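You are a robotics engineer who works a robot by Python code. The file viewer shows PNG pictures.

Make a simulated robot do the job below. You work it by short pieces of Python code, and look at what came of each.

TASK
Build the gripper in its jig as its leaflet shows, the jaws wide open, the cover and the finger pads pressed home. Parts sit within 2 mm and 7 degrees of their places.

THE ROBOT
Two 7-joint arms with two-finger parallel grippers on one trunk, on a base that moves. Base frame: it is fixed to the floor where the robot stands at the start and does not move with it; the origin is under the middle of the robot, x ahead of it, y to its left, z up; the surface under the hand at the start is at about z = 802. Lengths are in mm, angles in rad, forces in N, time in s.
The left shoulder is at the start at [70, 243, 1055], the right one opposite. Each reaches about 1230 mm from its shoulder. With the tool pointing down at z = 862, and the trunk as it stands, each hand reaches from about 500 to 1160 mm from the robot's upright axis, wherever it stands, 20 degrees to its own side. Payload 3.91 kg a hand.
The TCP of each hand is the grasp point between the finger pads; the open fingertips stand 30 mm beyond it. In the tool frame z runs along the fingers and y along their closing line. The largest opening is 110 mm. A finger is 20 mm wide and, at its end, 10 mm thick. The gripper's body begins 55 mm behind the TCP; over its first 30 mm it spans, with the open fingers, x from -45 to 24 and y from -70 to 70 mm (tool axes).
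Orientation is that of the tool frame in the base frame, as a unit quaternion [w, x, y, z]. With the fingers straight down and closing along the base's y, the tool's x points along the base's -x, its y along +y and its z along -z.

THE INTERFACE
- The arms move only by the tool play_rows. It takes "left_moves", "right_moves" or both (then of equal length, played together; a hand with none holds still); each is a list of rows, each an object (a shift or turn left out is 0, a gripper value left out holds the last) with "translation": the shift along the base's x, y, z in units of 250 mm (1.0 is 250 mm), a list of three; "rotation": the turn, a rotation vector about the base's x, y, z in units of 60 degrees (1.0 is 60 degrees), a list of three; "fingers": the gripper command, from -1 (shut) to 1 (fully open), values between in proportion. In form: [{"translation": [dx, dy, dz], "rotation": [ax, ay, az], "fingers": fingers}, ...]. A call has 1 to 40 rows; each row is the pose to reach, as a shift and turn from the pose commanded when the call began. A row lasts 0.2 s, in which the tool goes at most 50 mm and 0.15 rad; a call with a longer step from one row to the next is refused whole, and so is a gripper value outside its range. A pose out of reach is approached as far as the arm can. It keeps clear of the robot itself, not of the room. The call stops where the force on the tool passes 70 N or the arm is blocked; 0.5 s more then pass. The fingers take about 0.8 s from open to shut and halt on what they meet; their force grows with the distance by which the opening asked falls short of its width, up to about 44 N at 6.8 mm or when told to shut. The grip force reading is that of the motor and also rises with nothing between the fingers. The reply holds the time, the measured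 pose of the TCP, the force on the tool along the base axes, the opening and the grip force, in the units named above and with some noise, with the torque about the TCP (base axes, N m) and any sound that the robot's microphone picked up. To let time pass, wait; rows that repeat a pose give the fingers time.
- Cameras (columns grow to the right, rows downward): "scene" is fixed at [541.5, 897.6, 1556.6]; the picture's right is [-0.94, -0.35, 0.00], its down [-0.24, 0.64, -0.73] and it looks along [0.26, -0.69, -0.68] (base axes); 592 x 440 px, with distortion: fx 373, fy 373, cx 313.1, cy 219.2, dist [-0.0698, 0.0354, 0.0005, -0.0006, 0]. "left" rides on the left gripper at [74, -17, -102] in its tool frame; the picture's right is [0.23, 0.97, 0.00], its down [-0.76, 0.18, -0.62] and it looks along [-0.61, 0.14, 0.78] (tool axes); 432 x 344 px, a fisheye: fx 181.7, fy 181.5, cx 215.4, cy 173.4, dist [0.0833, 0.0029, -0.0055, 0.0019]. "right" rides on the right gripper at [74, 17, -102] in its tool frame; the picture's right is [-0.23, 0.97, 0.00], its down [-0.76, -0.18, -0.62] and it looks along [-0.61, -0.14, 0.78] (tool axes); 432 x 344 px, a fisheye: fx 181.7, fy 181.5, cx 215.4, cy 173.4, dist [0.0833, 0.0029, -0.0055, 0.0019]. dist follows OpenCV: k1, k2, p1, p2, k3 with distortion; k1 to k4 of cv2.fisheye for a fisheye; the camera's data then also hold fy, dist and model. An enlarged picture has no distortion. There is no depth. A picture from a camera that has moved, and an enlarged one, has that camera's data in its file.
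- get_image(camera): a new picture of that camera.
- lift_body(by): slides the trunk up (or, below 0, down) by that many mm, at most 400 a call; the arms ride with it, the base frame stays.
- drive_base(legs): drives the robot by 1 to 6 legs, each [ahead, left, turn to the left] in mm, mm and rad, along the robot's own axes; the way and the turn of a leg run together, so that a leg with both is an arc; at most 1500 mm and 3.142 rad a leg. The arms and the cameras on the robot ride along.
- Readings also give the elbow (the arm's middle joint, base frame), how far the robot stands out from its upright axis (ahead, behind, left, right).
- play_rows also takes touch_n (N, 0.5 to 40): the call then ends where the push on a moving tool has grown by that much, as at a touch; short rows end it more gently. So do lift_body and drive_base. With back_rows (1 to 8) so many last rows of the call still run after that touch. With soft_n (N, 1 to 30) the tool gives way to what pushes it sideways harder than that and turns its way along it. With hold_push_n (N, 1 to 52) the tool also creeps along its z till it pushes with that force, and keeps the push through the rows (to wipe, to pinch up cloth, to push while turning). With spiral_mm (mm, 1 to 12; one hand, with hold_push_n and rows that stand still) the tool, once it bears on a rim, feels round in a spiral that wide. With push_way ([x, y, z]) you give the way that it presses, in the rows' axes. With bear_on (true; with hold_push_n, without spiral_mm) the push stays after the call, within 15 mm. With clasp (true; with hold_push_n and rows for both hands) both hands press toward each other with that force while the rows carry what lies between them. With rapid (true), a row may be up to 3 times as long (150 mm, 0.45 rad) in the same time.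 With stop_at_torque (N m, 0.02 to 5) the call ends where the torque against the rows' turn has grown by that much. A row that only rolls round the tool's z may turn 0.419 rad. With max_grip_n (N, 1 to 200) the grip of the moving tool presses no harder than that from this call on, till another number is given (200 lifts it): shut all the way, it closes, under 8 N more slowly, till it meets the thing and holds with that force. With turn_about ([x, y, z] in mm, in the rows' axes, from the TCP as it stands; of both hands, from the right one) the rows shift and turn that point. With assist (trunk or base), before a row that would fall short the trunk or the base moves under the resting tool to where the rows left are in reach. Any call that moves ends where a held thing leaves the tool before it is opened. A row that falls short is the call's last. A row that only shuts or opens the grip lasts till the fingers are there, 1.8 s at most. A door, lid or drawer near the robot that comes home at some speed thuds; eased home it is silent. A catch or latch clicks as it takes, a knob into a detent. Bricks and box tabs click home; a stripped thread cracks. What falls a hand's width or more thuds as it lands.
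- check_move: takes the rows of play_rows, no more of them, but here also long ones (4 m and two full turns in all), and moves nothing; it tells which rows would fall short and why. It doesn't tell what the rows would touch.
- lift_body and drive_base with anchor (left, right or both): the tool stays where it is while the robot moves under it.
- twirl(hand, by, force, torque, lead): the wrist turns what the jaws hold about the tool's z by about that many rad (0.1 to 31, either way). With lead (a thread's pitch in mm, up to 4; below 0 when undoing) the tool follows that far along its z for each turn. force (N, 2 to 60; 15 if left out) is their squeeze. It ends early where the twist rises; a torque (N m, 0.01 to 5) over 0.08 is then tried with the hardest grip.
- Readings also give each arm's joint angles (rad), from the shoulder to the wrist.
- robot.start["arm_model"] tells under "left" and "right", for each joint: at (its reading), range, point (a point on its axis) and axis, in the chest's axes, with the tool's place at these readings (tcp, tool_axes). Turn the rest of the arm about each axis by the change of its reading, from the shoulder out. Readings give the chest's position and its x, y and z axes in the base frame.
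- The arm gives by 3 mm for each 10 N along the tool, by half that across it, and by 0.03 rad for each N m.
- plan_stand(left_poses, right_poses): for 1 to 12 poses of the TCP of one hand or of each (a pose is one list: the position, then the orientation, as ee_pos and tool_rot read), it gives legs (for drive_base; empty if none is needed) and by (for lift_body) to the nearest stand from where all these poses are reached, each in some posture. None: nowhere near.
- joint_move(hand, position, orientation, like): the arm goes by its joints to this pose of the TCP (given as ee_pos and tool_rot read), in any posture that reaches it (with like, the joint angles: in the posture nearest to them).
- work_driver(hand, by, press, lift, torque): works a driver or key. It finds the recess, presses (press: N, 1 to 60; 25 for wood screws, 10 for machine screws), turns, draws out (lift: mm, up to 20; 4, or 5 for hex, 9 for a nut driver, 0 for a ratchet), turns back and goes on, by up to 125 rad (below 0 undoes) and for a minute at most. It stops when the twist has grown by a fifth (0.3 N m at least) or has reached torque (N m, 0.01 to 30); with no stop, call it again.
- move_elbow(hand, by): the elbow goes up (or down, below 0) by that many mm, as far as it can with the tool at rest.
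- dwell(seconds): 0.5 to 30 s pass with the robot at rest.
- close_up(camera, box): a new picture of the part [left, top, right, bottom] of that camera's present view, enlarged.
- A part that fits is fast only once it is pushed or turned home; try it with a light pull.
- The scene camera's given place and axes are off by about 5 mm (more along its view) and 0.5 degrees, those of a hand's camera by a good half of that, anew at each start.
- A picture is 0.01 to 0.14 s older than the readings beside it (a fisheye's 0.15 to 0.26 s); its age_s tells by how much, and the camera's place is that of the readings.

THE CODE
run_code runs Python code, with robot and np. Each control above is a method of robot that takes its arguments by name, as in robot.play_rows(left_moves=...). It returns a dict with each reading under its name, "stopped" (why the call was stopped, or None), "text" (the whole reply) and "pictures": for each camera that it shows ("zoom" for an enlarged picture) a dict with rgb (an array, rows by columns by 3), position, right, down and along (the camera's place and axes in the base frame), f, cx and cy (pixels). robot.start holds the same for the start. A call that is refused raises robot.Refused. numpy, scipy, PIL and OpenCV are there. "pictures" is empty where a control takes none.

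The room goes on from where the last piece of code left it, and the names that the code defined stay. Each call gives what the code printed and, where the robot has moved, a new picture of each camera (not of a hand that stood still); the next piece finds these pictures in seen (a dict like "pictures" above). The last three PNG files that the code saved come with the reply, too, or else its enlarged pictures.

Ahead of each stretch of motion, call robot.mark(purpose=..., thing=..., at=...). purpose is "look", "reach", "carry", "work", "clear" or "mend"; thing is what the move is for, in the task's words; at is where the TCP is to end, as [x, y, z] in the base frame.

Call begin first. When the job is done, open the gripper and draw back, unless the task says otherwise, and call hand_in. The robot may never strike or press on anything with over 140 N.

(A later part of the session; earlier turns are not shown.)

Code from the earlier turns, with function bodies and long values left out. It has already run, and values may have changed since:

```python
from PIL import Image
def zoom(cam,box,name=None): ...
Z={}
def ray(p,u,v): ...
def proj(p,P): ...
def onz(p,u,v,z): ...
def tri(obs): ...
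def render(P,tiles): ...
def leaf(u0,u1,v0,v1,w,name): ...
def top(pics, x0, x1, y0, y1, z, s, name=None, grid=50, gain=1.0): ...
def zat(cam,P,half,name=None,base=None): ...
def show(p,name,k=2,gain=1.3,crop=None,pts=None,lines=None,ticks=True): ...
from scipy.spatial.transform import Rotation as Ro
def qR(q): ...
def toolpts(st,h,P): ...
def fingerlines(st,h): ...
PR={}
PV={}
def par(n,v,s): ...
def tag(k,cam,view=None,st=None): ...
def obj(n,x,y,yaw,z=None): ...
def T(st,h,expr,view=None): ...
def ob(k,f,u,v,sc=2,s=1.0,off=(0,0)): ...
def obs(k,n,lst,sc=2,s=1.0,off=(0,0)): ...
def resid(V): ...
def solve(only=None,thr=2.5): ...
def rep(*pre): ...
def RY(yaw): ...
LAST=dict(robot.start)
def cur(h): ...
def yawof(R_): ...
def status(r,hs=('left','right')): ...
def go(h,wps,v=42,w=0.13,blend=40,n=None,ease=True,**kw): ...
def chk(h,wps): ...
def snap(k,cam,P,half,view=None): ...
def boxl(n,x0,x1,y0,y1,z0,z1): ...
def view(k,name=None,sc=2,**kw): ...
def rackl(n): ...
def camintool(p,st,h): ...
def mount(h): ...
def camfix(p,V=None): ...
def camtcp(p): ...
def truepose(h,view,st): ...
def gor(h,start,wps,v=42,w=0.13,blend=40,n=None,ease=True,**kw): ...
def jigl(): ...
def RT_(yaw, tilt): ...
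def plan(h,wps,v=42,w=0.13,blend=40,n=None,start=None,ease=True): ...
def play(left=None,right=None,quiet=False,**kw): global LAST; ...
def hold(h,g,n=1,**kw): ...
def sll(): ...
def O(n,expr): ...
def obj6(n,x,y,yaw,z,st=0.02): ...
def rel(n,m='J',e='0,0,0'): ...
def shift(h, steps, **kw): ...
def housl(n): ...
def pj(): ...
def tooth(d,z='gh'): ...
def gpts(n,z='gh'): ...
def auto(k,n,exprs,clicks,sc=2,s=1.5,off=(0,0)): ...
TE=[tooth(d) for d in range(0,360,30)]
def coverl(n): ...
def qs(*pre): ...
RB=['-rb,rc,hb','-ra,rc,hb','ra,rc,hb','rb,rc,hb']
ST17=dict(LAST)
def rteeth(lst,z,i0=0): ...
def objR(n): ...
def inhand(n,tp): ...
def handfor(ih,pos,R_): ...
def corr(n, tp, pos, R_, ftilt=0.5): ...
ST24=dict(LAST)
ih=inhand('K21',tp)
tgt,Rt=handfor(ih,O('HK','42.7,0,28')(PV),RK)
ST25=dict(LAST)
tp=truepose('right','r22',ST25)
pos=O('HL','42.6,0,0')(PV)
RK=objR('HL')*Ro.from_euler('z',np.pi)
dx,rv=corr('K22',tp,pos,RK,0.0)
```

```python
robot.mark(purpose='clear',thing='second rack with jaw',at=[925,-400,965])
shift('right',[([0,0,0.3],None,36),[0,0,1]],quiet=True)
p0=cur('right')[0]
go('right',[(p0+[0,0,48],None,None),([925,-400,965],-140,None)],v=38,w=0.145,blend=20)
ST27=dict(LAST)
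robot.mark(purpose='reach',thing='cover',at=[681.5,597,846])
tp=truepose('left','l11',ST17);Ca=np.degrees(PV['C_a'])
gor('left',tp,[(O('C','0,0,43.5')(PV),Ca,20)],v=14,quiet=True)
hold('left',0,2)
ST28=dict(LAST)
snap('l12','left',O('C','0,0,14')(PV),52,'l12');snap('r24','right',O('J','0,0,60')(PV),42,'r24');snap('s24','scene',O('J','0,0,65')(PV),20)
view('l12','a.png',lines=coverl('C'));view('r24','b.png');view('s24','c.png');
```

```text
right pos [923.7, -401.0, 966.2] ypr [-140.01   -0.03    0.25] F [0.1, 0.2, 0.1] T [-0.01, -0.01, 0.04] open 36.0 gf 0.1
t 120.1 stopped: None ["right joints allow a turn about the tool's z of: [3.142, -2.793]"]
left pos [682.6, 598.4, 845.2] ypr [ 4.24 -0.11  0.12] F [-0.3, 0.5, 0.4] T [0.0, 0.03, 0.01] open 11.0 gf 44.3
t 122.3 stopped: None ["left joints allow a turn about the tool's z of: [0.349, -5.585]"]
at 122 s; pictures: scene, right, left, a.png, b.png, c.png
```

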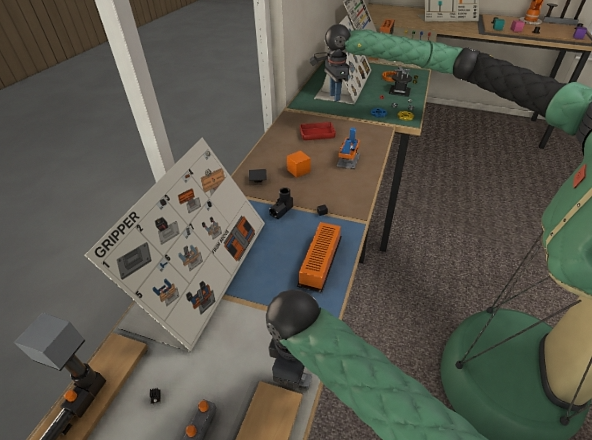

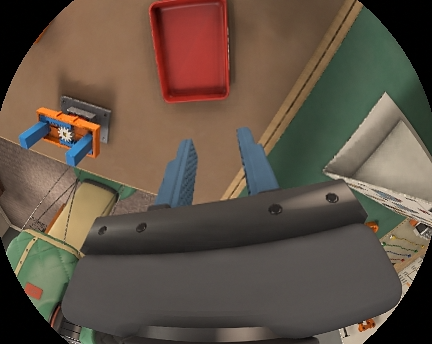

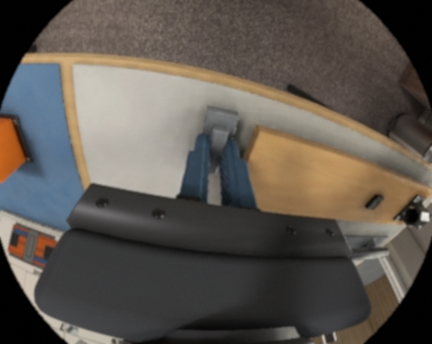

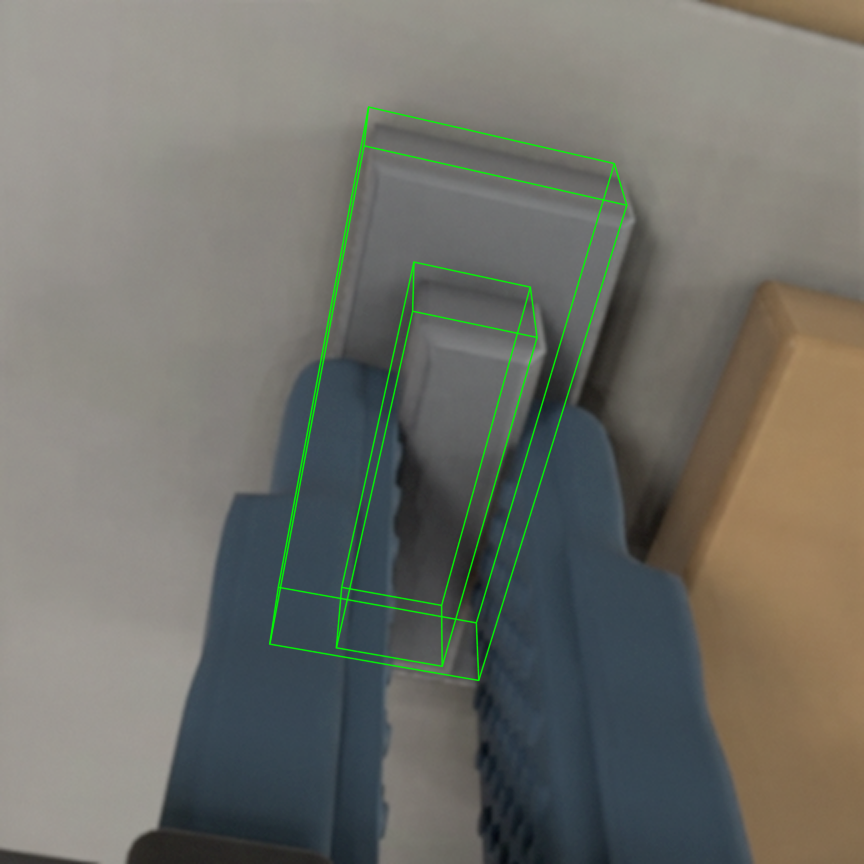

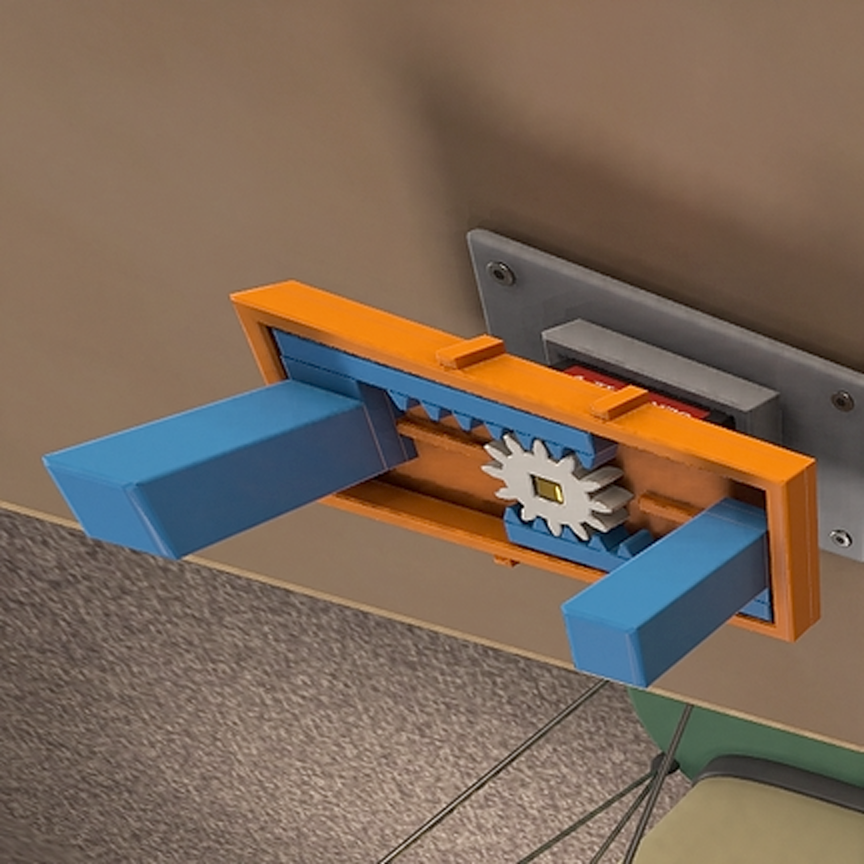

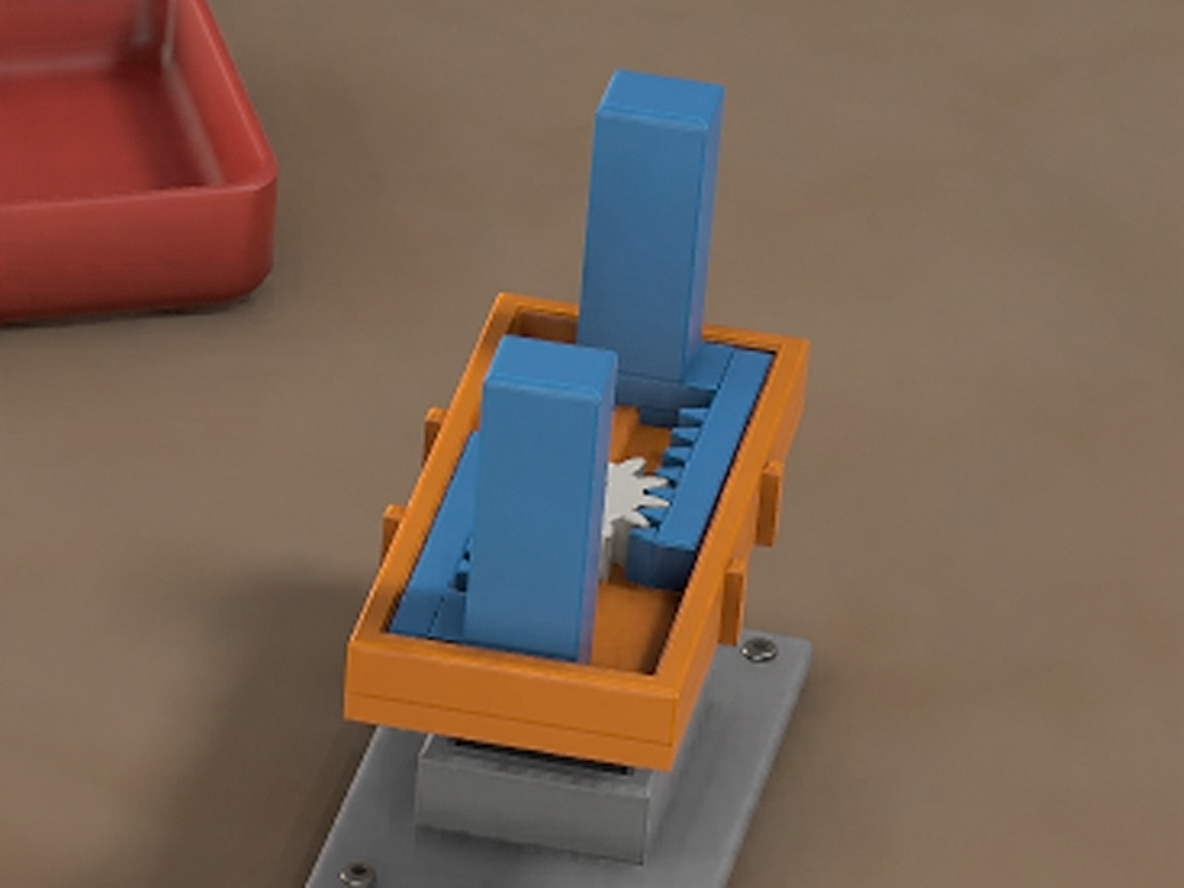

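```python
obj6('HM',PV['HL_x'],PV['HL_y'],np.degrees(PV['HL_a']),PV['HL_z'],0.005);PR['HM_z']=(PV['HJ_z'],0.3)
obj6('KM',PV['KL_x'],PV['KL_y'],np.degrees(PV['KL_a']),PV['KL_z'],0.01)
obs('r24','HM',[('-hx,hy,hh',229,296),('-hx,hy,hb',294,280),('hx,hy,hh',784,483),('hx,hy,hb',817,457),('hx,-hy,hh',792,643),('hx,-hy,hb',820,616)]+[(e,*c_) for e,c_ in zip(RB,[(485,335),(504,341),(629,386),(648,392)])])
obs('r24','J',[('jsx,jsy,jsz',500,273),('jsx,-jsy,jsz',843,402),('-jsx,-jsy,jsz',841,538)])
obs('r24','KM',[('-kx,ky,kh',43,457),('kx,ky,kh',132,485),('kx,-ky,kh',180,560),('-kx,-ky,kh',90,537),('kx,-ky,0',417,455)])
obs('r24','KR',[('kx,-ky,kh',561,605),('-kx,-ky,kh',636,629),('-kx,ky,kh',646,688),('kx,ky,kh',574,666)])
obs('s24','HM',[('-hx,hy,hh',348,643),('-hx,-hy,hh',675,698),('-hx,hy,hb',344,718),('-hx,-hy,hb',669,770),('hx,-hy,hh',809,341),('hx,hy,hh',500,292)])
obs('s24','KM',[('-kx,ky,kh',484,381),('-kx,-ky,kh',599,399),('kx,-ky,kh',618,353),('kx,ky,kh',505,336)])
obs('s24','KR',[('kx,-ky,kh',596,112),('kx,ky,kh',708,127),('-kx,ky,kh',725,87),('-kx,-ky,kh',617,70),('kl,kb,kbh',696,549)])
obj('C12',PV['C_x'],PV['C_y'],np.degrees(PV['C_a']))
for a_ in 'xy': PR['C12_'+a_]=(PV['C12_'+a_],0.6)
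obs('l12','C12',[('-cx,-cy,0',374,125),('-cx,cy,0',621,177),('-cx,cy,ch',636,216),('-cx,-cy,ch',366,159),('-cgx,cgy,cgh',547,350),('-cgx,-cgy,cgh',417,323),('-cgx,cgy,ch',535,303),('cgx,cgy,cgh',451,675)],s=1.5)
qs('HM','KM','KR','r24_','C12','l12_');rep('HM','C12','l12');rel('HM');rel('KM','HM');rel('KR','HM')
tp=truepose('left','l12',ST28);ih=inhand('C12',tp);print(ih[0])
```

```text
rms 0.66 n 708
  out l9 G9:gr*0.50000,gr*-0.86603,gh [-5.39 -0.15]
HM_x=804.58(0.16)  HM_y=-206.53(0.25)  HM_a=-85.90(0.12)  HM_z=836.84(0.16)  HM_tx=0.00(0.00)  HM_ty=-0.00(0.00)
C12_x=681.70(0.55)  C12_y=597.34(0.55)  C12_a=4.80(0.36)
l12_vp0=-0.73(0.59)  l12_vr0=-0.01(0.09)  l12_vp1=-0.94(0.57)  l12_vr1=0.01(0.09)  l12_vp2=-0.52(0.68)  l12_vr2=0.00(0.09)
HM in J [ 0.16  0.06 34.11] dyaw -89.14 tilt [ 0.03 -0.04]
KM in HM [-42.33   0.16  15.05] dyaw 0.51 tilt [0.37 0.24]
KR in HM [42.39 -0.11 15.05] dyaw 179.49 tilt [0.27 0.01]
[ 0.25 -0.18 41.95]
at 122 s; pictures: none, as the robot has not moved
```

```python
RC=Ro.from_euler('z',PV['HM_a']+np.pi/2)
tgt,Rt=handfor(ih,O('HM','0,0,28')(PV),RC);print(tgt,yawof(Rt))
robot.mark(purpose='carry',thing='cover',at=[float(tgt[0]),float(tgt[1]),float(tgt[2]-12)])
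gor('left',tp,[([683,592,945],None,None),([tgt[0],tgt[1]+2,975],Rt,None),(tgt,Rt,None)],v=38,blend=28)
ST29=dict(LAST)
snap('l13','left',O('HM','0,-8,30')(PV),52,'l13');snap('l13w','left',O('HM','0,-8,30')(PV),90,'l13');snap('r25','right',O('J','0,0,60')(PV),34,'r25')
obj6('C13',PV['HM_x'],PV['HM_y'],np.degrees(PV['HM_a'])+90,PV['HM_z']+28,0.01)
Image.fromarray(np.hstack([view('l13'),view('l13w')])).save('a.png');view('r25','b.png');
```

```text
[ 804.73 -206.4   906.79] [ 3.54 -0.1   0.11]
left pos [803.9, -205.9, 907.5] ypr [ 3.78 -0.35 -0.1 ] F [-0.6, 0.7, -0.7] T [-0.02, 0.01, 0.03] open 11.0 gf 44.0
t 129.0 stopped: None ["left joints allow a turn about the tool's z of: [1.047, -4.887]"]
at 129 s; pictures: scene, left, a.png, b.png
```

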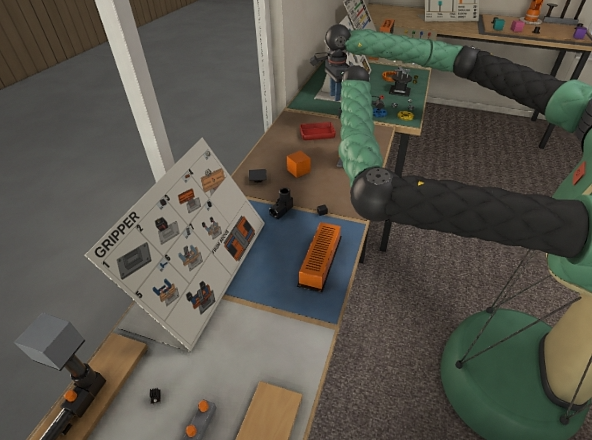

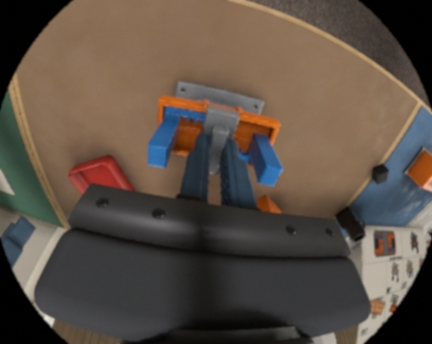

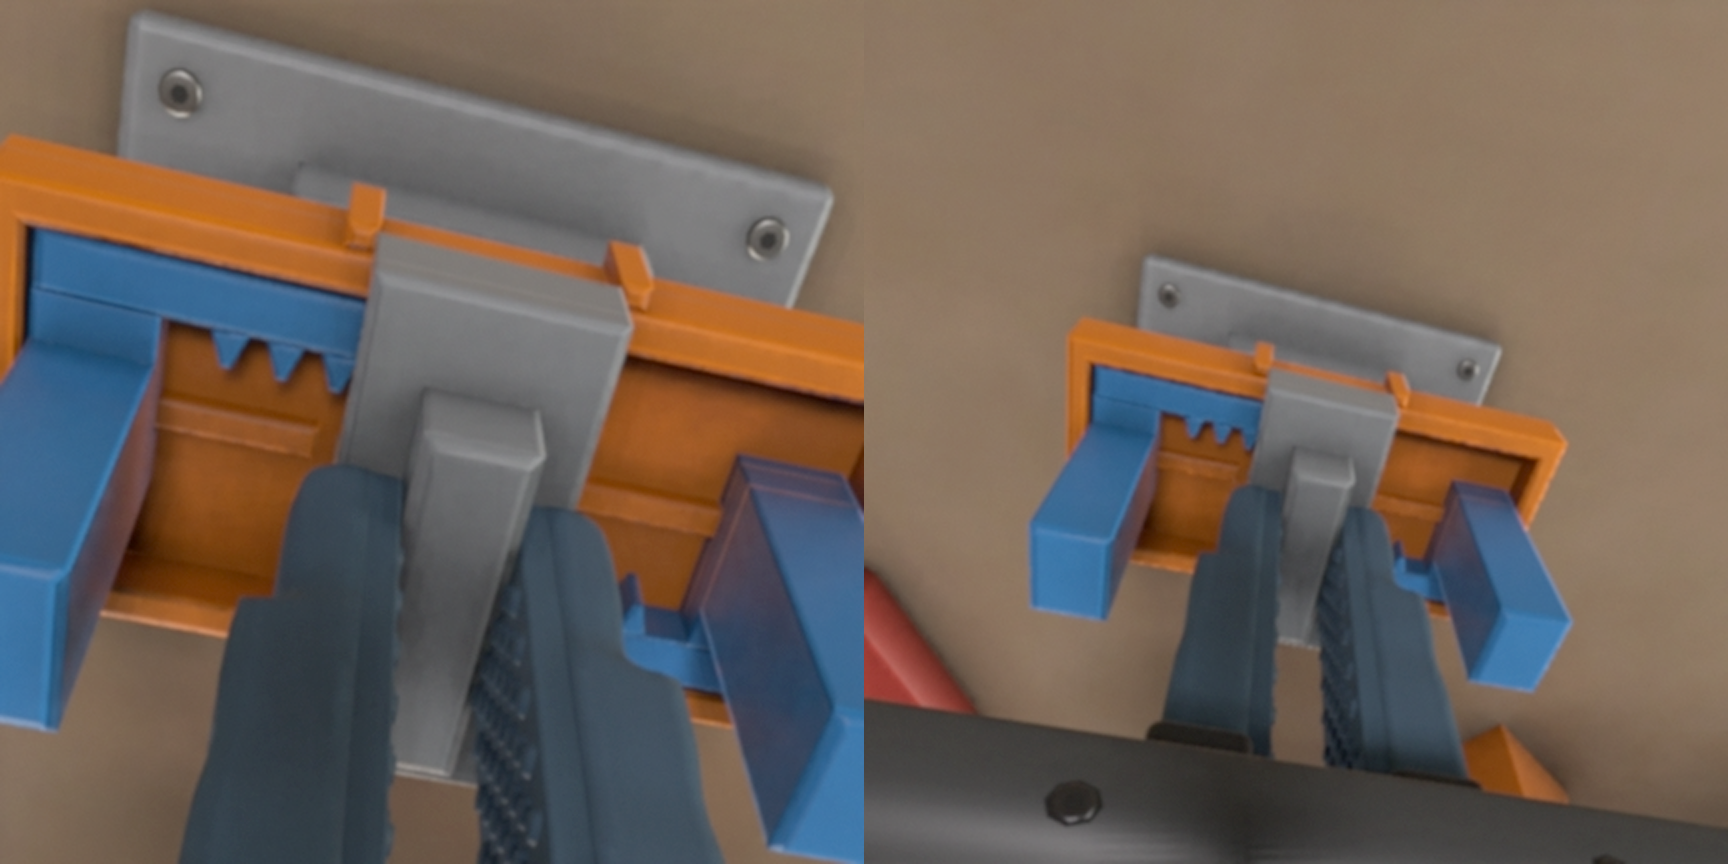

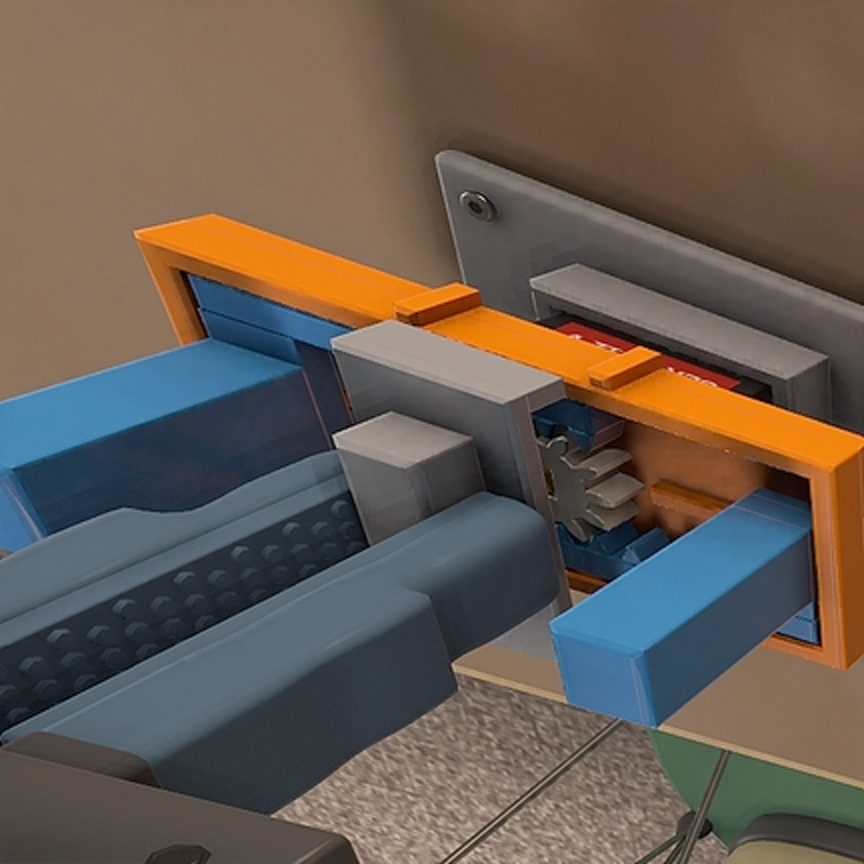

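```python
obs('l13','HM',[('hx,-hy,hb',14,133),('hix,-hiy,hiz',27,225),('rb,-rc,hb',353,181),('ra,-rc,hb',386,188),('-ra,-rc,hb',609,239),('-rb,-rc,hb',642,246)])
obs('l13','J',[('-jsx,-jsy,jsz',180,93),('-jsx,jsy,jsz',767,239)]);obs('l13w','HM',[('-hx,-hy,hb',1555,425),('-hx,-hy,hh',1567,441)],off=(864,0))
obs('l13','C13',[('-cx,-cy,0',380,233),('-cx,cy,0',622,288),('-cx,cy,ch',634,326),('-cx,-cy,ch',373,267),('-cgx,cgy,cgh',546,457),('-cgx,-cgy,cgh',418,430),('-cgx,cgy,ch',538,411),('-cgx,-cgy,ch',425,388),('cgx,cgy,cgh',450,775)],s=1.2)
obs('r25','HM',[('-hx,hy,hh',133,234),('-hx,hy,hb',213,213),('hx,hy,hh',833,470),('hx,-hy,hh',843,670)]+[(e,*c_) for e,c_ in zip(RB,[(457,282),(480,289),(636,345),(662,354)])])
obs('r25','J',[('jsx,jsy,jsz',476,206)])
obs('r25','C13',[('cx,cy,0',391,319),('cx,-cy,0',565,381),('cx,cy,ch',331,340),('cx,-cy,ch',504,404),('cgx,cgy,ch',391,410),('cgx,-cgy,ch',472,437),('cgx,cgy,cgh',332,435),('cgx,-cgy,cgh',409,467)],s=1.2)
qs('HM','C13','l13_','r25_','c');rep('HM','C13','l13','c');rel('HM');rel('C13','HM');
```

```text
rms 0.68 n 744
  out l9 G9:gr*0.50000,gr*-0.86603,gh [-5.39 -0.15]
HM_x=804.48(0.12)  HM_y=-206.48(0.11)  HM_a=-85.91(0.09)  HM_z=836.81(0.11)  HM_tx=-0.00(0.00)  HM_ty=-0.00(0.00)
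C13_x=804.42(0.21)  C13_y=-207.32(0.18)  C13_a=3.75(0.24)  C13_z=866.12(0.30)  C13_tx=-0.00(0.01)  C13_ty=-0.01(0.01)
l13_vp0=0.19(0.18)  l13_vr0=-0.02(0.08)  l13_vp1=-1.23(0.16)  l13_vr1=0.04(0.08)  l13_vp2=0.97(0.36)  l13_vr2=-0.06(0.08)
cx=29.92(0.07)  cy=12.88(0.07)  ch=11.85(0.17)  cgx=19.90(0.07)  cgy=5.95(0.06)  cgh=23.09(0.17)
HM in J [ 0.06  0.12 34.09] dyaw -89.14 tilt [-0.03 -0.02]
C13 in HM [ 0.84 -0.12 29.31] dyaw 89.66 tilt [-0.25 -0.3 ]
at 129 s; pictures: none, as the robot has not moved
```

```python
tp=truepose('left','l13',ST29)
pos=O('HM','0.1,0,0')(PV);pos[2]=PV['C13_z'];RC=objR('HM')*Ro.from_euler('z',np.pi/2)
dx,rv=corr('C13',tp,pos,RC,0.0);print(dx,rv)
shift('left',[(dx*f+[0,0,-z],rv*f) for f,z in ((1,0.8),(1,2),(1,3.5),(1,5),(1,6.5),(1,8),(1,9.5),(1,11),(1,12.5),(1,14),(1,15.5),(1,17))],touch_n=10)
ST30=dict(LAST)
snap('l14','left',O('HM','0,-8,25')(PV),52,'l14');snap('r26','right',O('J','10,0,58')(PV),24,'r26')
obj6('CF',PV['HM_x'],PV['HM_y'],np.degrees(PV['HM_a'])+90,PV['HM_z']+16,0.01)
Image.fromarray(np.hstack([view('l14'),view('r26')])).save('a.png')
```

```text
[0.07 0.74 0.  ] [0.   0.   0.34]
left pos [804.4, -205.4, 894.5] ypr [ 4.01 -0.12 -0.11] F [-0.3, -2.9, 7.3] T [-0.1, 0.02, 0.0] open 11.0 gf 44.2
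t 131.7 stopped: None ["left joints allow a turn about the tool's z of: [1.047, -4.887]", 'heard: snap']
at 132 s; pictures: scene, left, a.png
```

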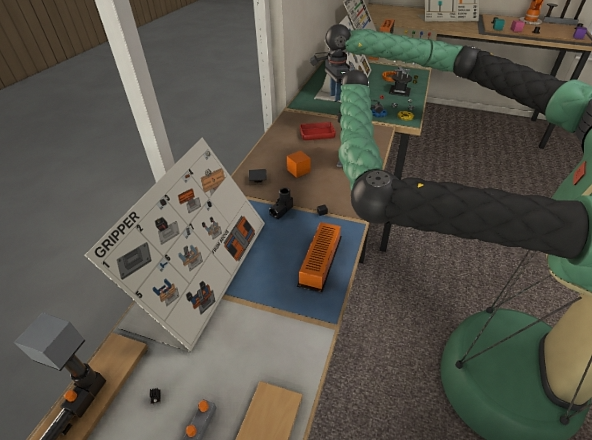

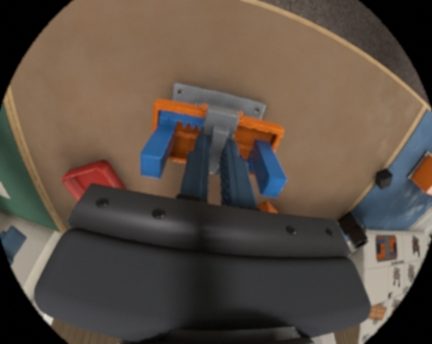

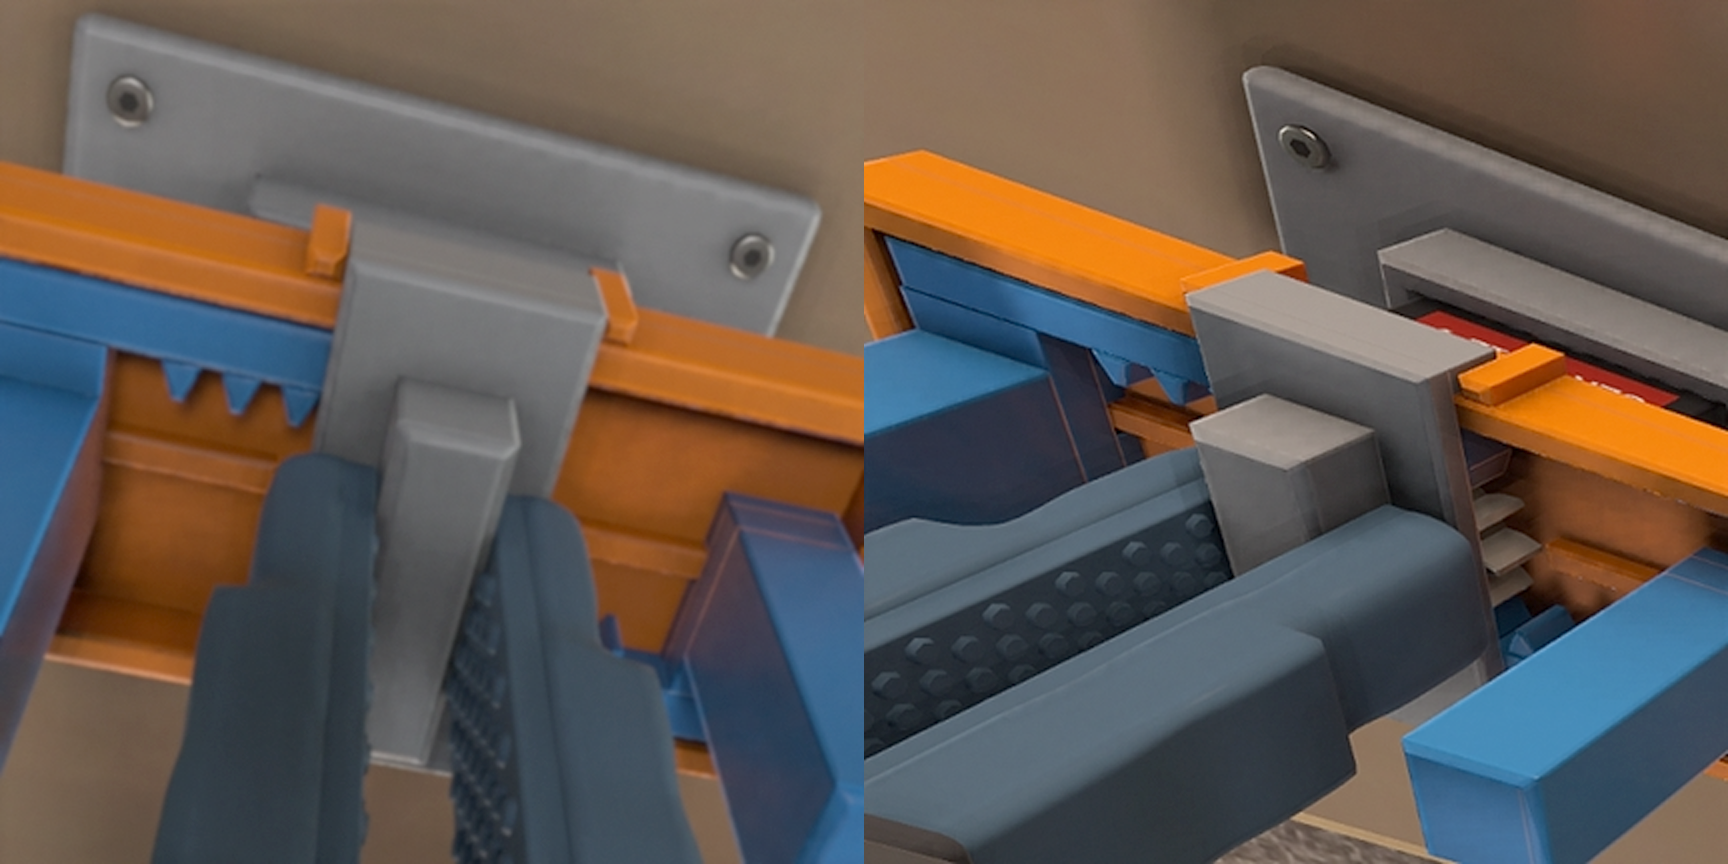

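```python
obj6('HN',PV['HM_x'],PV['HM_y'],np.degrees(PV['HM_a']),PV['HM_z'],0.005);PR['HN_z']=(PV['HJ_z'],0.3)
obs('r26','CF',[('cx,cy,0',1267,270),('cx,-cy,0',1495,349),('cx,cy,ch',1185,295),('cx,-cy,ch',1421,381),('cgx,cgy,ch',1267,393),('cgx,-cgy,ch',1373,429),('cgx,cgy,cgh',1189,425),('cgx,-cgy,cgh',1289,468)],off=(864,0),s=1.3)
obs('r26','HN',[(e,*c_) for e,c_ in zip(RB,[(1271,250),(1303,261),(1529,343),(1564,355)])]+[('-hx,hy,hb',922,150)],off=(864,0));obs('r26','J',[('jsx,jsy,jsz',1302,147)],off=(864,0))
obs('l14','HN',[('rb,-rc,hb',316,204),('ra,-rc,hb',351,211),('-ra,-rc,hb',589,266),('-rb,-rc,hb',623,274)]);obs('l14','J',[('-jsx,-jsy,jsz',129,101),('-jsx,jsy,jsz',751,257)])
obs('l14','CF',[('-cx,-cy,0',355,220),('-cx,cy,0',590,276),('-cx,cy,ch',608,319),('-cx,-cy,ch',346,262),('cgx,cgy,cgh',429,762)],s=1.3)
qs('HN','CF','l14_','r26_');rel('HN');rel('CF','HN');
p=camfix(Z['cs0'])
for u,v in ((838,696),(876,704)):
    d=ray(p,(u+.5)/2-.5,(v+.5)/2-.5)[0];n_=objR('C').apply([0,1,0]);o=O('C','0,cy,0')(PV);t=(o-p['position'])@n_/(d@n_)
    print('cover underside',objR('C').inv().apply(p['position']+t*d-O('C','0,0,0')(PV)))
```

```text
rms 0.68 n 769
  out l9 G9:gr*0.50000,gr*-0.86603,gh [-5.39 -0.15]
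HN in J [ 0.34  0.65 33.79] dyaw -89.41 tilt [-0.01 -0.01]
CF in HN [ 0.15 -0.06 16.  ] dyaw 90.14 tilt [-0.92  0.13]
cover underside [-26.35  12.88   7.87]
cover underside [-29.99  12.88   8.56]
at 132 s; pictures: none, as the robot has not moved
```

```python
robot.mark(purpose='clear',thing='cover',at=[640,330,980])
shift('left',[([0,0,1.5],None,24),[0,0,3]],quiet=True)
p0=cur('left')[0]
go('left',[(p0+[0,0,78],None,None),([640,330,980],20,None)],v=44,blend=25)
snap('s27','scene',O('J','0,0,65')(PV),20);snap('r27','right',O('J','0,0,60')(PV),42,'r27')
Pa=np.degrees(PV['PA_a'])-180
robot.mark(purpose='reach',thing='finger pad',at=[800,93,839])
go('right',[([870,-200,975],Pa,38),([801,88,950],Pa,None),(O('PA','0,0,66')(PV),Pa,None)],v=44,blend=35)
ST31=dict(LAST)
def padl(n): return boxl(n,'-pdx','pdx','-pdy','pdy',0,'pdh')
snap('r28','right',O('PA','0,0,12')(PV),32,'r28')
view('r28','a.png',lines=padl('PA'),gain=1.7);view('s27','b.png');view('r27','c.png');
```

```text
left pos [641.8, 330.0, 982.0] ypr [20.04 -0.36 -0.05] F [-0.1, 0.4, 0.9] T [0.02, -0.02, 0.0] open 23.6 gf 0.1
t 137.0 stopped: None ["left joints allow a turn about the tool's z of: [1.047, -4.712]"]
right pos [800.8, 94.0, 868.5] ypr [-138.16   -0.12   -0.32] F [0.0, -0.5, -0.1] T [0.0, -0.01, -0.02] open 37.5 gf 0.1
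t 141.3 stopped: None ["right joints allow a turn about the tool's z of: [2.618, -3.491]"]
at 141 s; pictures: scene, right, left, a.png, b.png, c.png
```

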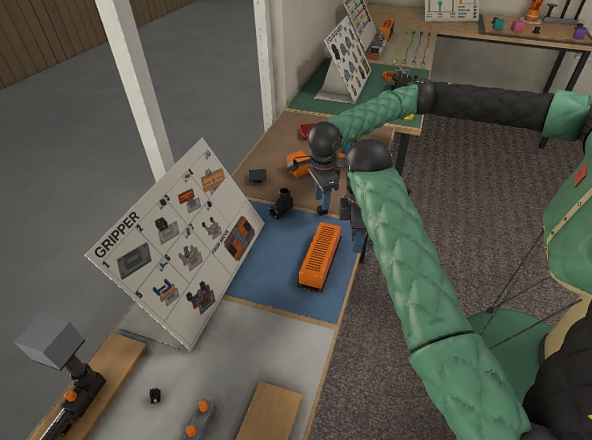

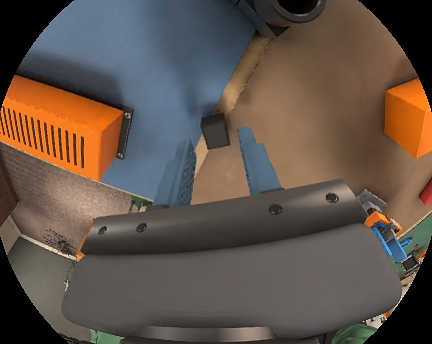

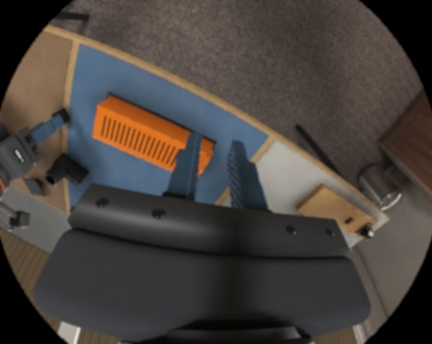

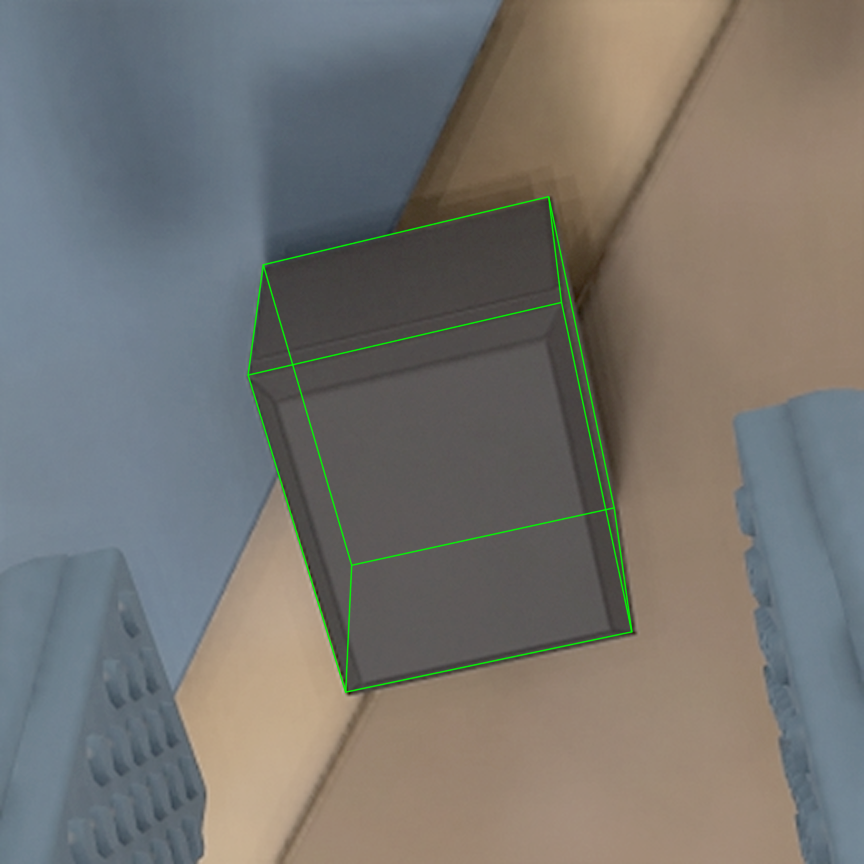

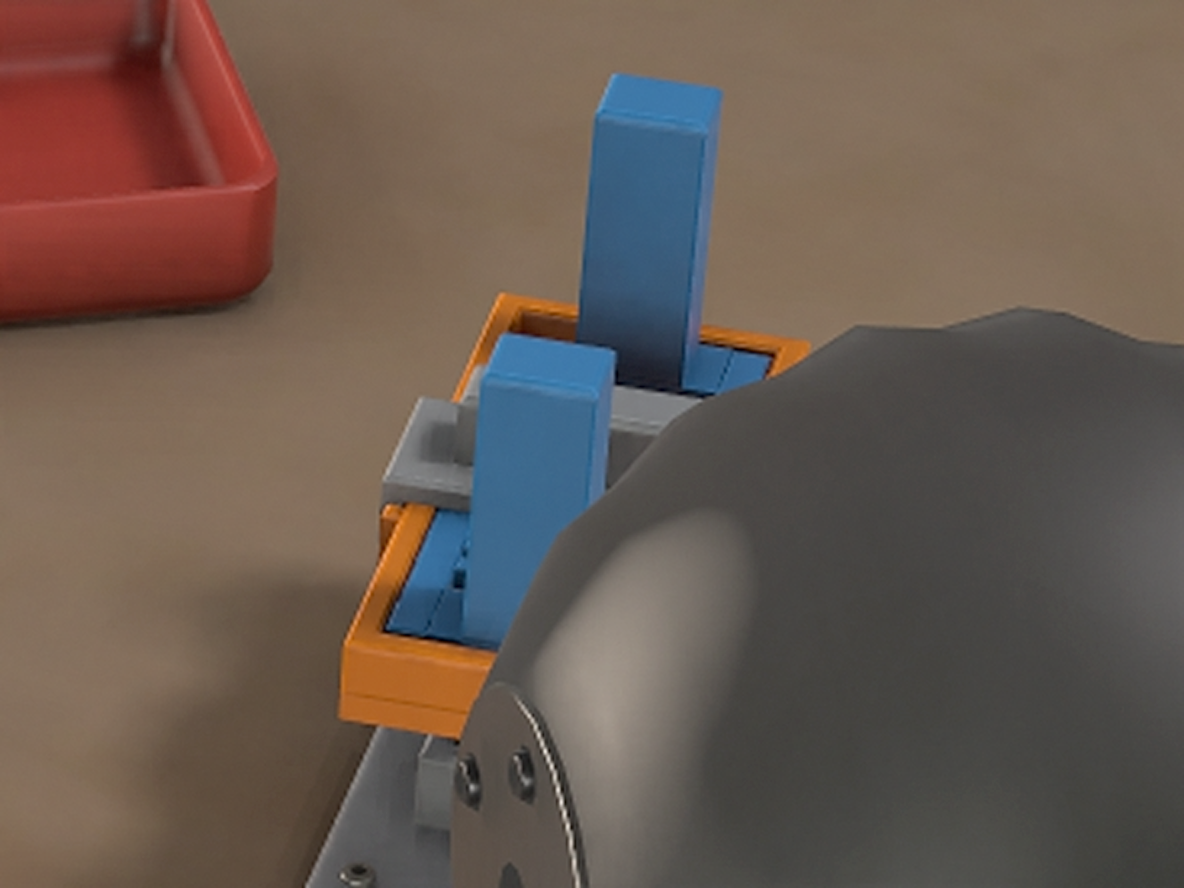

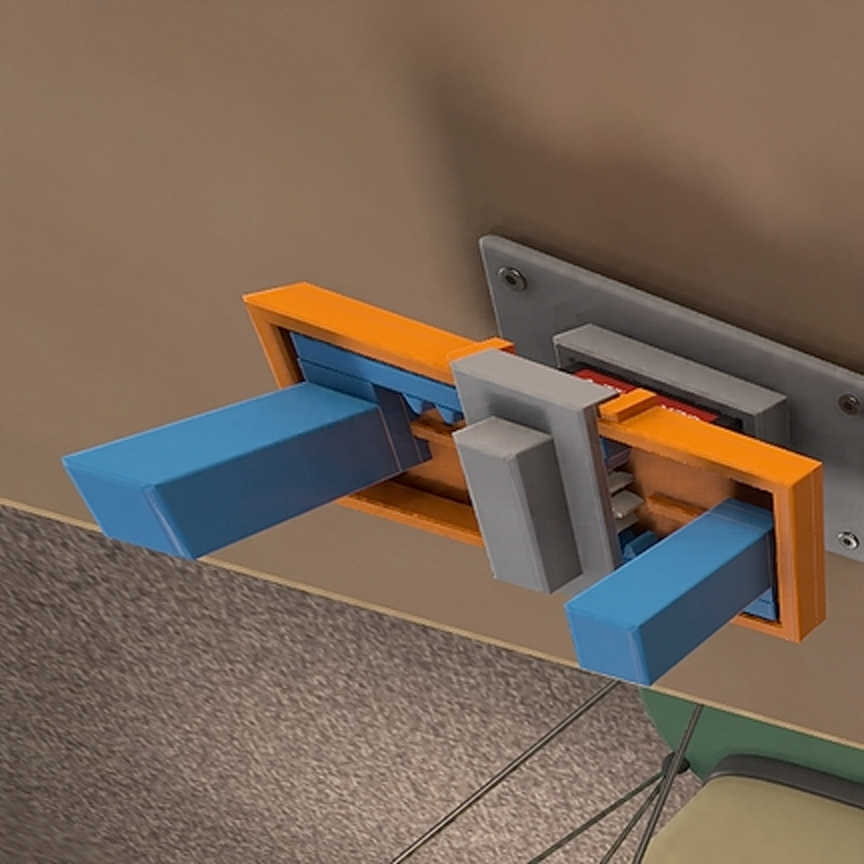

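```python
obs('r28','PA',[('pdx,pdy,0',263,264),('pdx,-pdy,0',550,196),('pdx,pdy,pdh',247,375),('pdx,-pdy,pdh',563,302),('-pdx,-pdy,pdh',636,633),('-pdx,pdy,pdh',347,695)],s=1.5)
obj6('KS',PV['KR_x'],PV['KR_y'],np.degrees(PV['KR_a']),PV['KR_z'],0.01);obj6('KN',PV['KM_x'],PV['KM_y'],np.degrees(PV['KM_a']),PV['KM_z'],0.01)
obs('s27','KS',[('kx,-ky,kh',595,115),('kx,ky,kh',706,130),('-kx,ky,kh',722,91),('-kx,-ky,kh',615,74)]);obs('s27','KN',[('-kx,ky,kh',481,379),('-kx,-ky,kh',596,397),('kx,-ky,kh',616,351),('kx,ky,kh',502,334)])
obs('r27','KN',[('-kx,ky,kh',62,460),('kx,ky,kh',150,487),('kx,-ky,kh',195,559),('-kx,-ky,kh',107,537),('kx,-ky,0',431,457)]);obs('r27','KS',[('kx,-ky,kh',565,605),('-kx,-ky,kh',639,628),('-kx,ky,kh',650,686),('kx,ky,kh',579,665)])
obs('r27','HN',[('-hx,hy,hh',242,297),('-hx,hy,hb',304,282),('hx,hy,hh',791,486),('hx,hy,hb',823,461),('hx,-hy,hh',798,643),('hx,-hy,hb',826,617)]);obs('r27','J',[('jsx,jsy,jsz',512,279),('jsx,-jsy,jsz',850,405),('-jsx,-jsy,jsz',848,540)])
qs('PA','r28_','pd','KS','KN','r27_');rep('PA','r28','pd');rel('KS','HN','0,0,kh');rel('KN','HN','0,0,kh')
tp=truepose('right','r28',ST31);Pa=np.degrees(PV['PA_a'])-180
pg=O('PA','0,0,35')(PV)
gor('right',tp,[(pg,Pa,30)],v=16,quiet=True)
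hold('right',0,2)
assert 19<LAST['right_opening']<23
tp=(pg,RY(Pa));ih=inhand('PA',tp)
RP=Ro.from_euler('z',PV['KS_a']-np.pi/2)
tgt,Rt=handfor(ih,O('KS','0,0,kh+5.5')(PV),RP);print(tgt,yawof(Rt))
robot.mark(purpose='carry',thing='finger pad',at=[float(tgt[0]),float(tgt[1]),float(tgt[2]-21)])
gor('right',tp,[([800,85,965],None,None),([tgt[0],tgt[1]+2,972],Rt,None),(tgt,Rt,None)],v=36,blend=35)
ST32=dict(LAST)
snap('r29','right',O('KS','0,0,50')(PV),48,'r29');snap('s29','scene',O('KS','0,0,55')(PV),16)
obj6('P29',*O('KS','0,0,kh')(PV)[:2],np.degrees(PV['KS_a'])-90,PV['KS_z']+60,0.01)
view('r29','a.png',gain=1.6);view('s29','b.png',gain=1.6);
```

```text
rms 0.68 n 801
  out l9 G9:gr*0.50000,gr*-0.86603,gh [-5.39 -0.15]
PA_x=800.18(0.10)  PA_y=93.84(0.12)  PA_a=42.25(0.24)
r28_vp0=-0.25(0.37)  r28_vr0=-0.00(0.08)  r28_vp1=0.01(0.25)  r28_vr1=0.00(0.08)  r28_vp2=-0.62(0.83)  r28_vr2=-0.01(0.08)
pdx=12.88(0.09)  pdy=10.87(0.07)  pdh=19.62(0.12)
KS in HN [41.94  0.3  69.64] dyaw 179.41 tilt [-0.01 -0.15]
KN in HN [-41.03  -0.05  69.71] dyaw 0.28 tilt [0.31 0.21]
right pos [799.0, 95.0, 837.7] ypr [-137.65   -0.32    0.12] F [-0.6, 0.1, 0.5] T [0.0, -0.02, 0.0] open 21.1 gf 43.7
t 143.5 stopped: None ["right joints allow a turn about the tool's z of: [2.618, -3.491]"]
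[ 807.82 -247.77  946.66] [-176.76    0.     -0.  ]
right pos [806.8, -249.0, 948.9] ypr [-176.45   -0.23    0.01] F [0.3, 0.2, -0.1] T [-0.01, 0.0, -0.03] open 21.1 gf 44.2
t 147.7 stopped: None ["right joints allow a turn about the tool's z of: [2.094, -3.84]"]
at 148 s; pictures: scene, right, a.png, b.png
```

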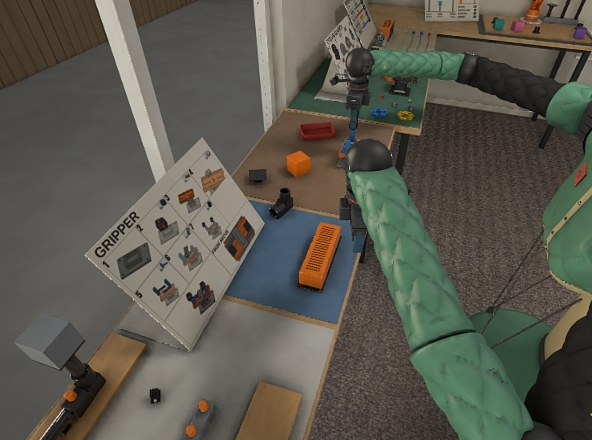

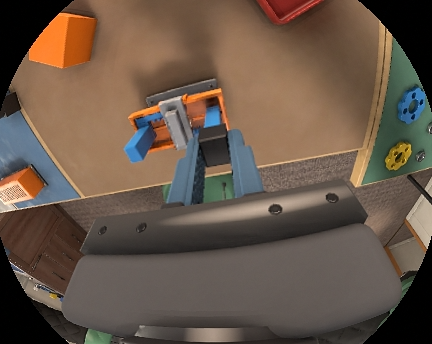

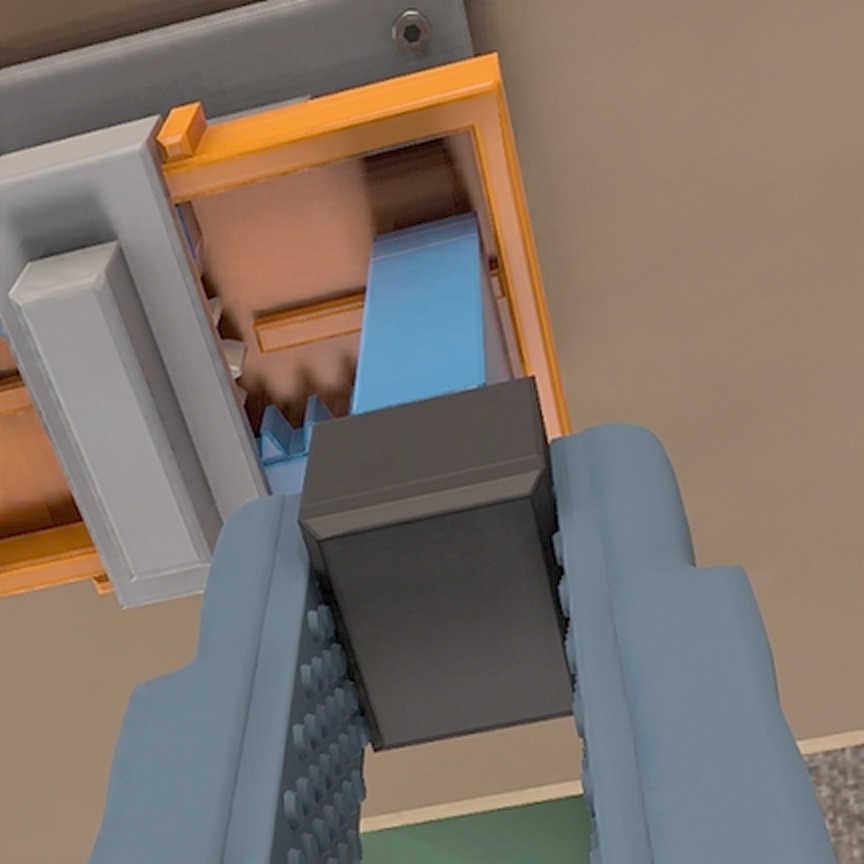

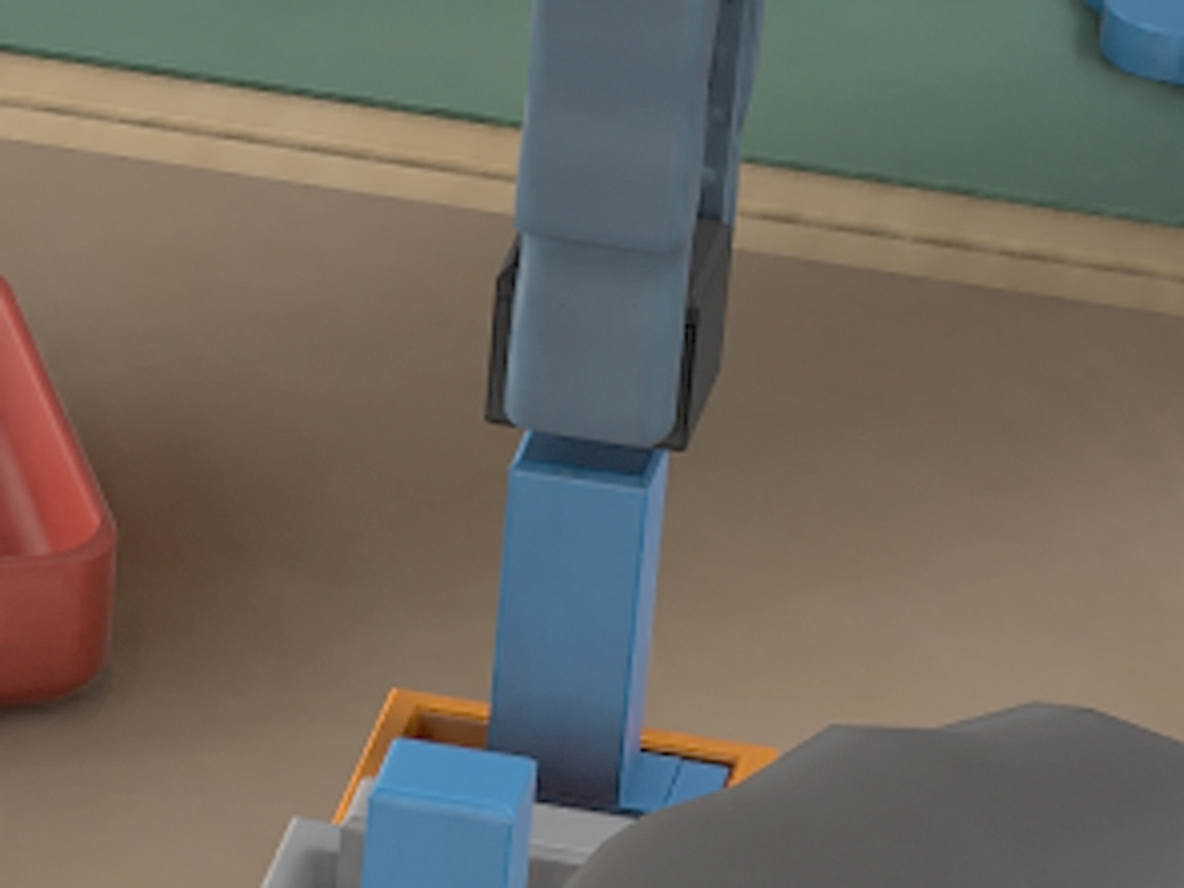

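```python
obj6('HO',PV['HN_x'],PV['HN_y'],np.degrees(PV['HN_a']),PV['HN_z'],0.005);PR['HO_z']=(PV['HJ_z'],0.3)
obs('r29','HO',[('hx,hy,hb',497,52),('hx,hy,hh',503,86),('hix,hiy,hiz',472,128),('ra,rc,hb',175,107),('rb,rc,hb',199,101),('rx,0,rz',259,337)]);obs('r29','J',[('jsx,-jsy,jsz',411,32)])
obs('s29','HO',[('hx,hy,hh',393,687),('hix,hiy,hiz',420,712)])
obs('r29','KS',[('kx,-ky,0',374,237),('-kx,-ky,0',475,211),('kx,-ky,kh',351,412),('-kx,-ky,kh',487,383)]+rteeth([(271,406),(312,395)],0,5))
obs('r29','P29',[('pdx,pdy,0',314,424),('pdx,-pdy,0',534,376),('pdx,pdy,pdh',299,522),('pdx,-pdy,pdh',547,468),('-pdx,pdy,pdh',374,752)])
obs('s29','P29',[('pdx,pdy,0',485,421),('-pdx,pdy,0',686,451),('-pdx,-pdy,0',719,372),('pdx,pdy,pdh',496,280),('-pdx,pdy,pdh',698,311)])
obs('s29','KS',[('kx,-ky,kh',511,468),('kx,ky,kh',648,487)])
snap('r29b','right',O('KN','0,0,25')(PV),32,'r29')
qs('HO','KS','P29','r29_');rep('r29');rel('HO');rel('KS','HO');rel('KS','HO','0,0,kh');rel('P29','KS');rel('KN','HO')
view('r29b','a.png',gain=1.4,lines=rackl('KN'));
```

```text
rms 0.9 n 828
  out l9 G9:gr*0.50000,gr*-0.86603,gh [-5.39 -0.15]
  out r29 KS:kt-5*kp,kty,0 [15.37 -3.26]
  out r29 KS:kt-6*kp,kty,0 [16.78 -2.42]
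r29_vp0=-1.54(0.23)  r29_vr0=-0.01(0.08)  r29_vp1=-0.07(0.20)  r29_vr1=0.01(0.08)  r29_vp2=-1.23(0.48)  r29_vr2=0.03(0.08)
HO in J [ 0.58  0.02 34.  ] dyaw -89.71 tilt [0.04 0.01]
KS in HO [40.2  -0.07 15.06] dyaw 178.99 tilt [ 0.41 -1.07]
KS in HO [41.22  0.3  69.42] dyaw 178.99 tilt [ 0.41 -1.07]
P29 in KS [-2.32  0.45 61.76] dyaw -89.19 tilt [ 0.25 -0.01]
KN in HO [-41.87  -0.21  15.14] dyaw 0.58 tilt [0.31 0.21]
at 148 s; pictures: a.png
```

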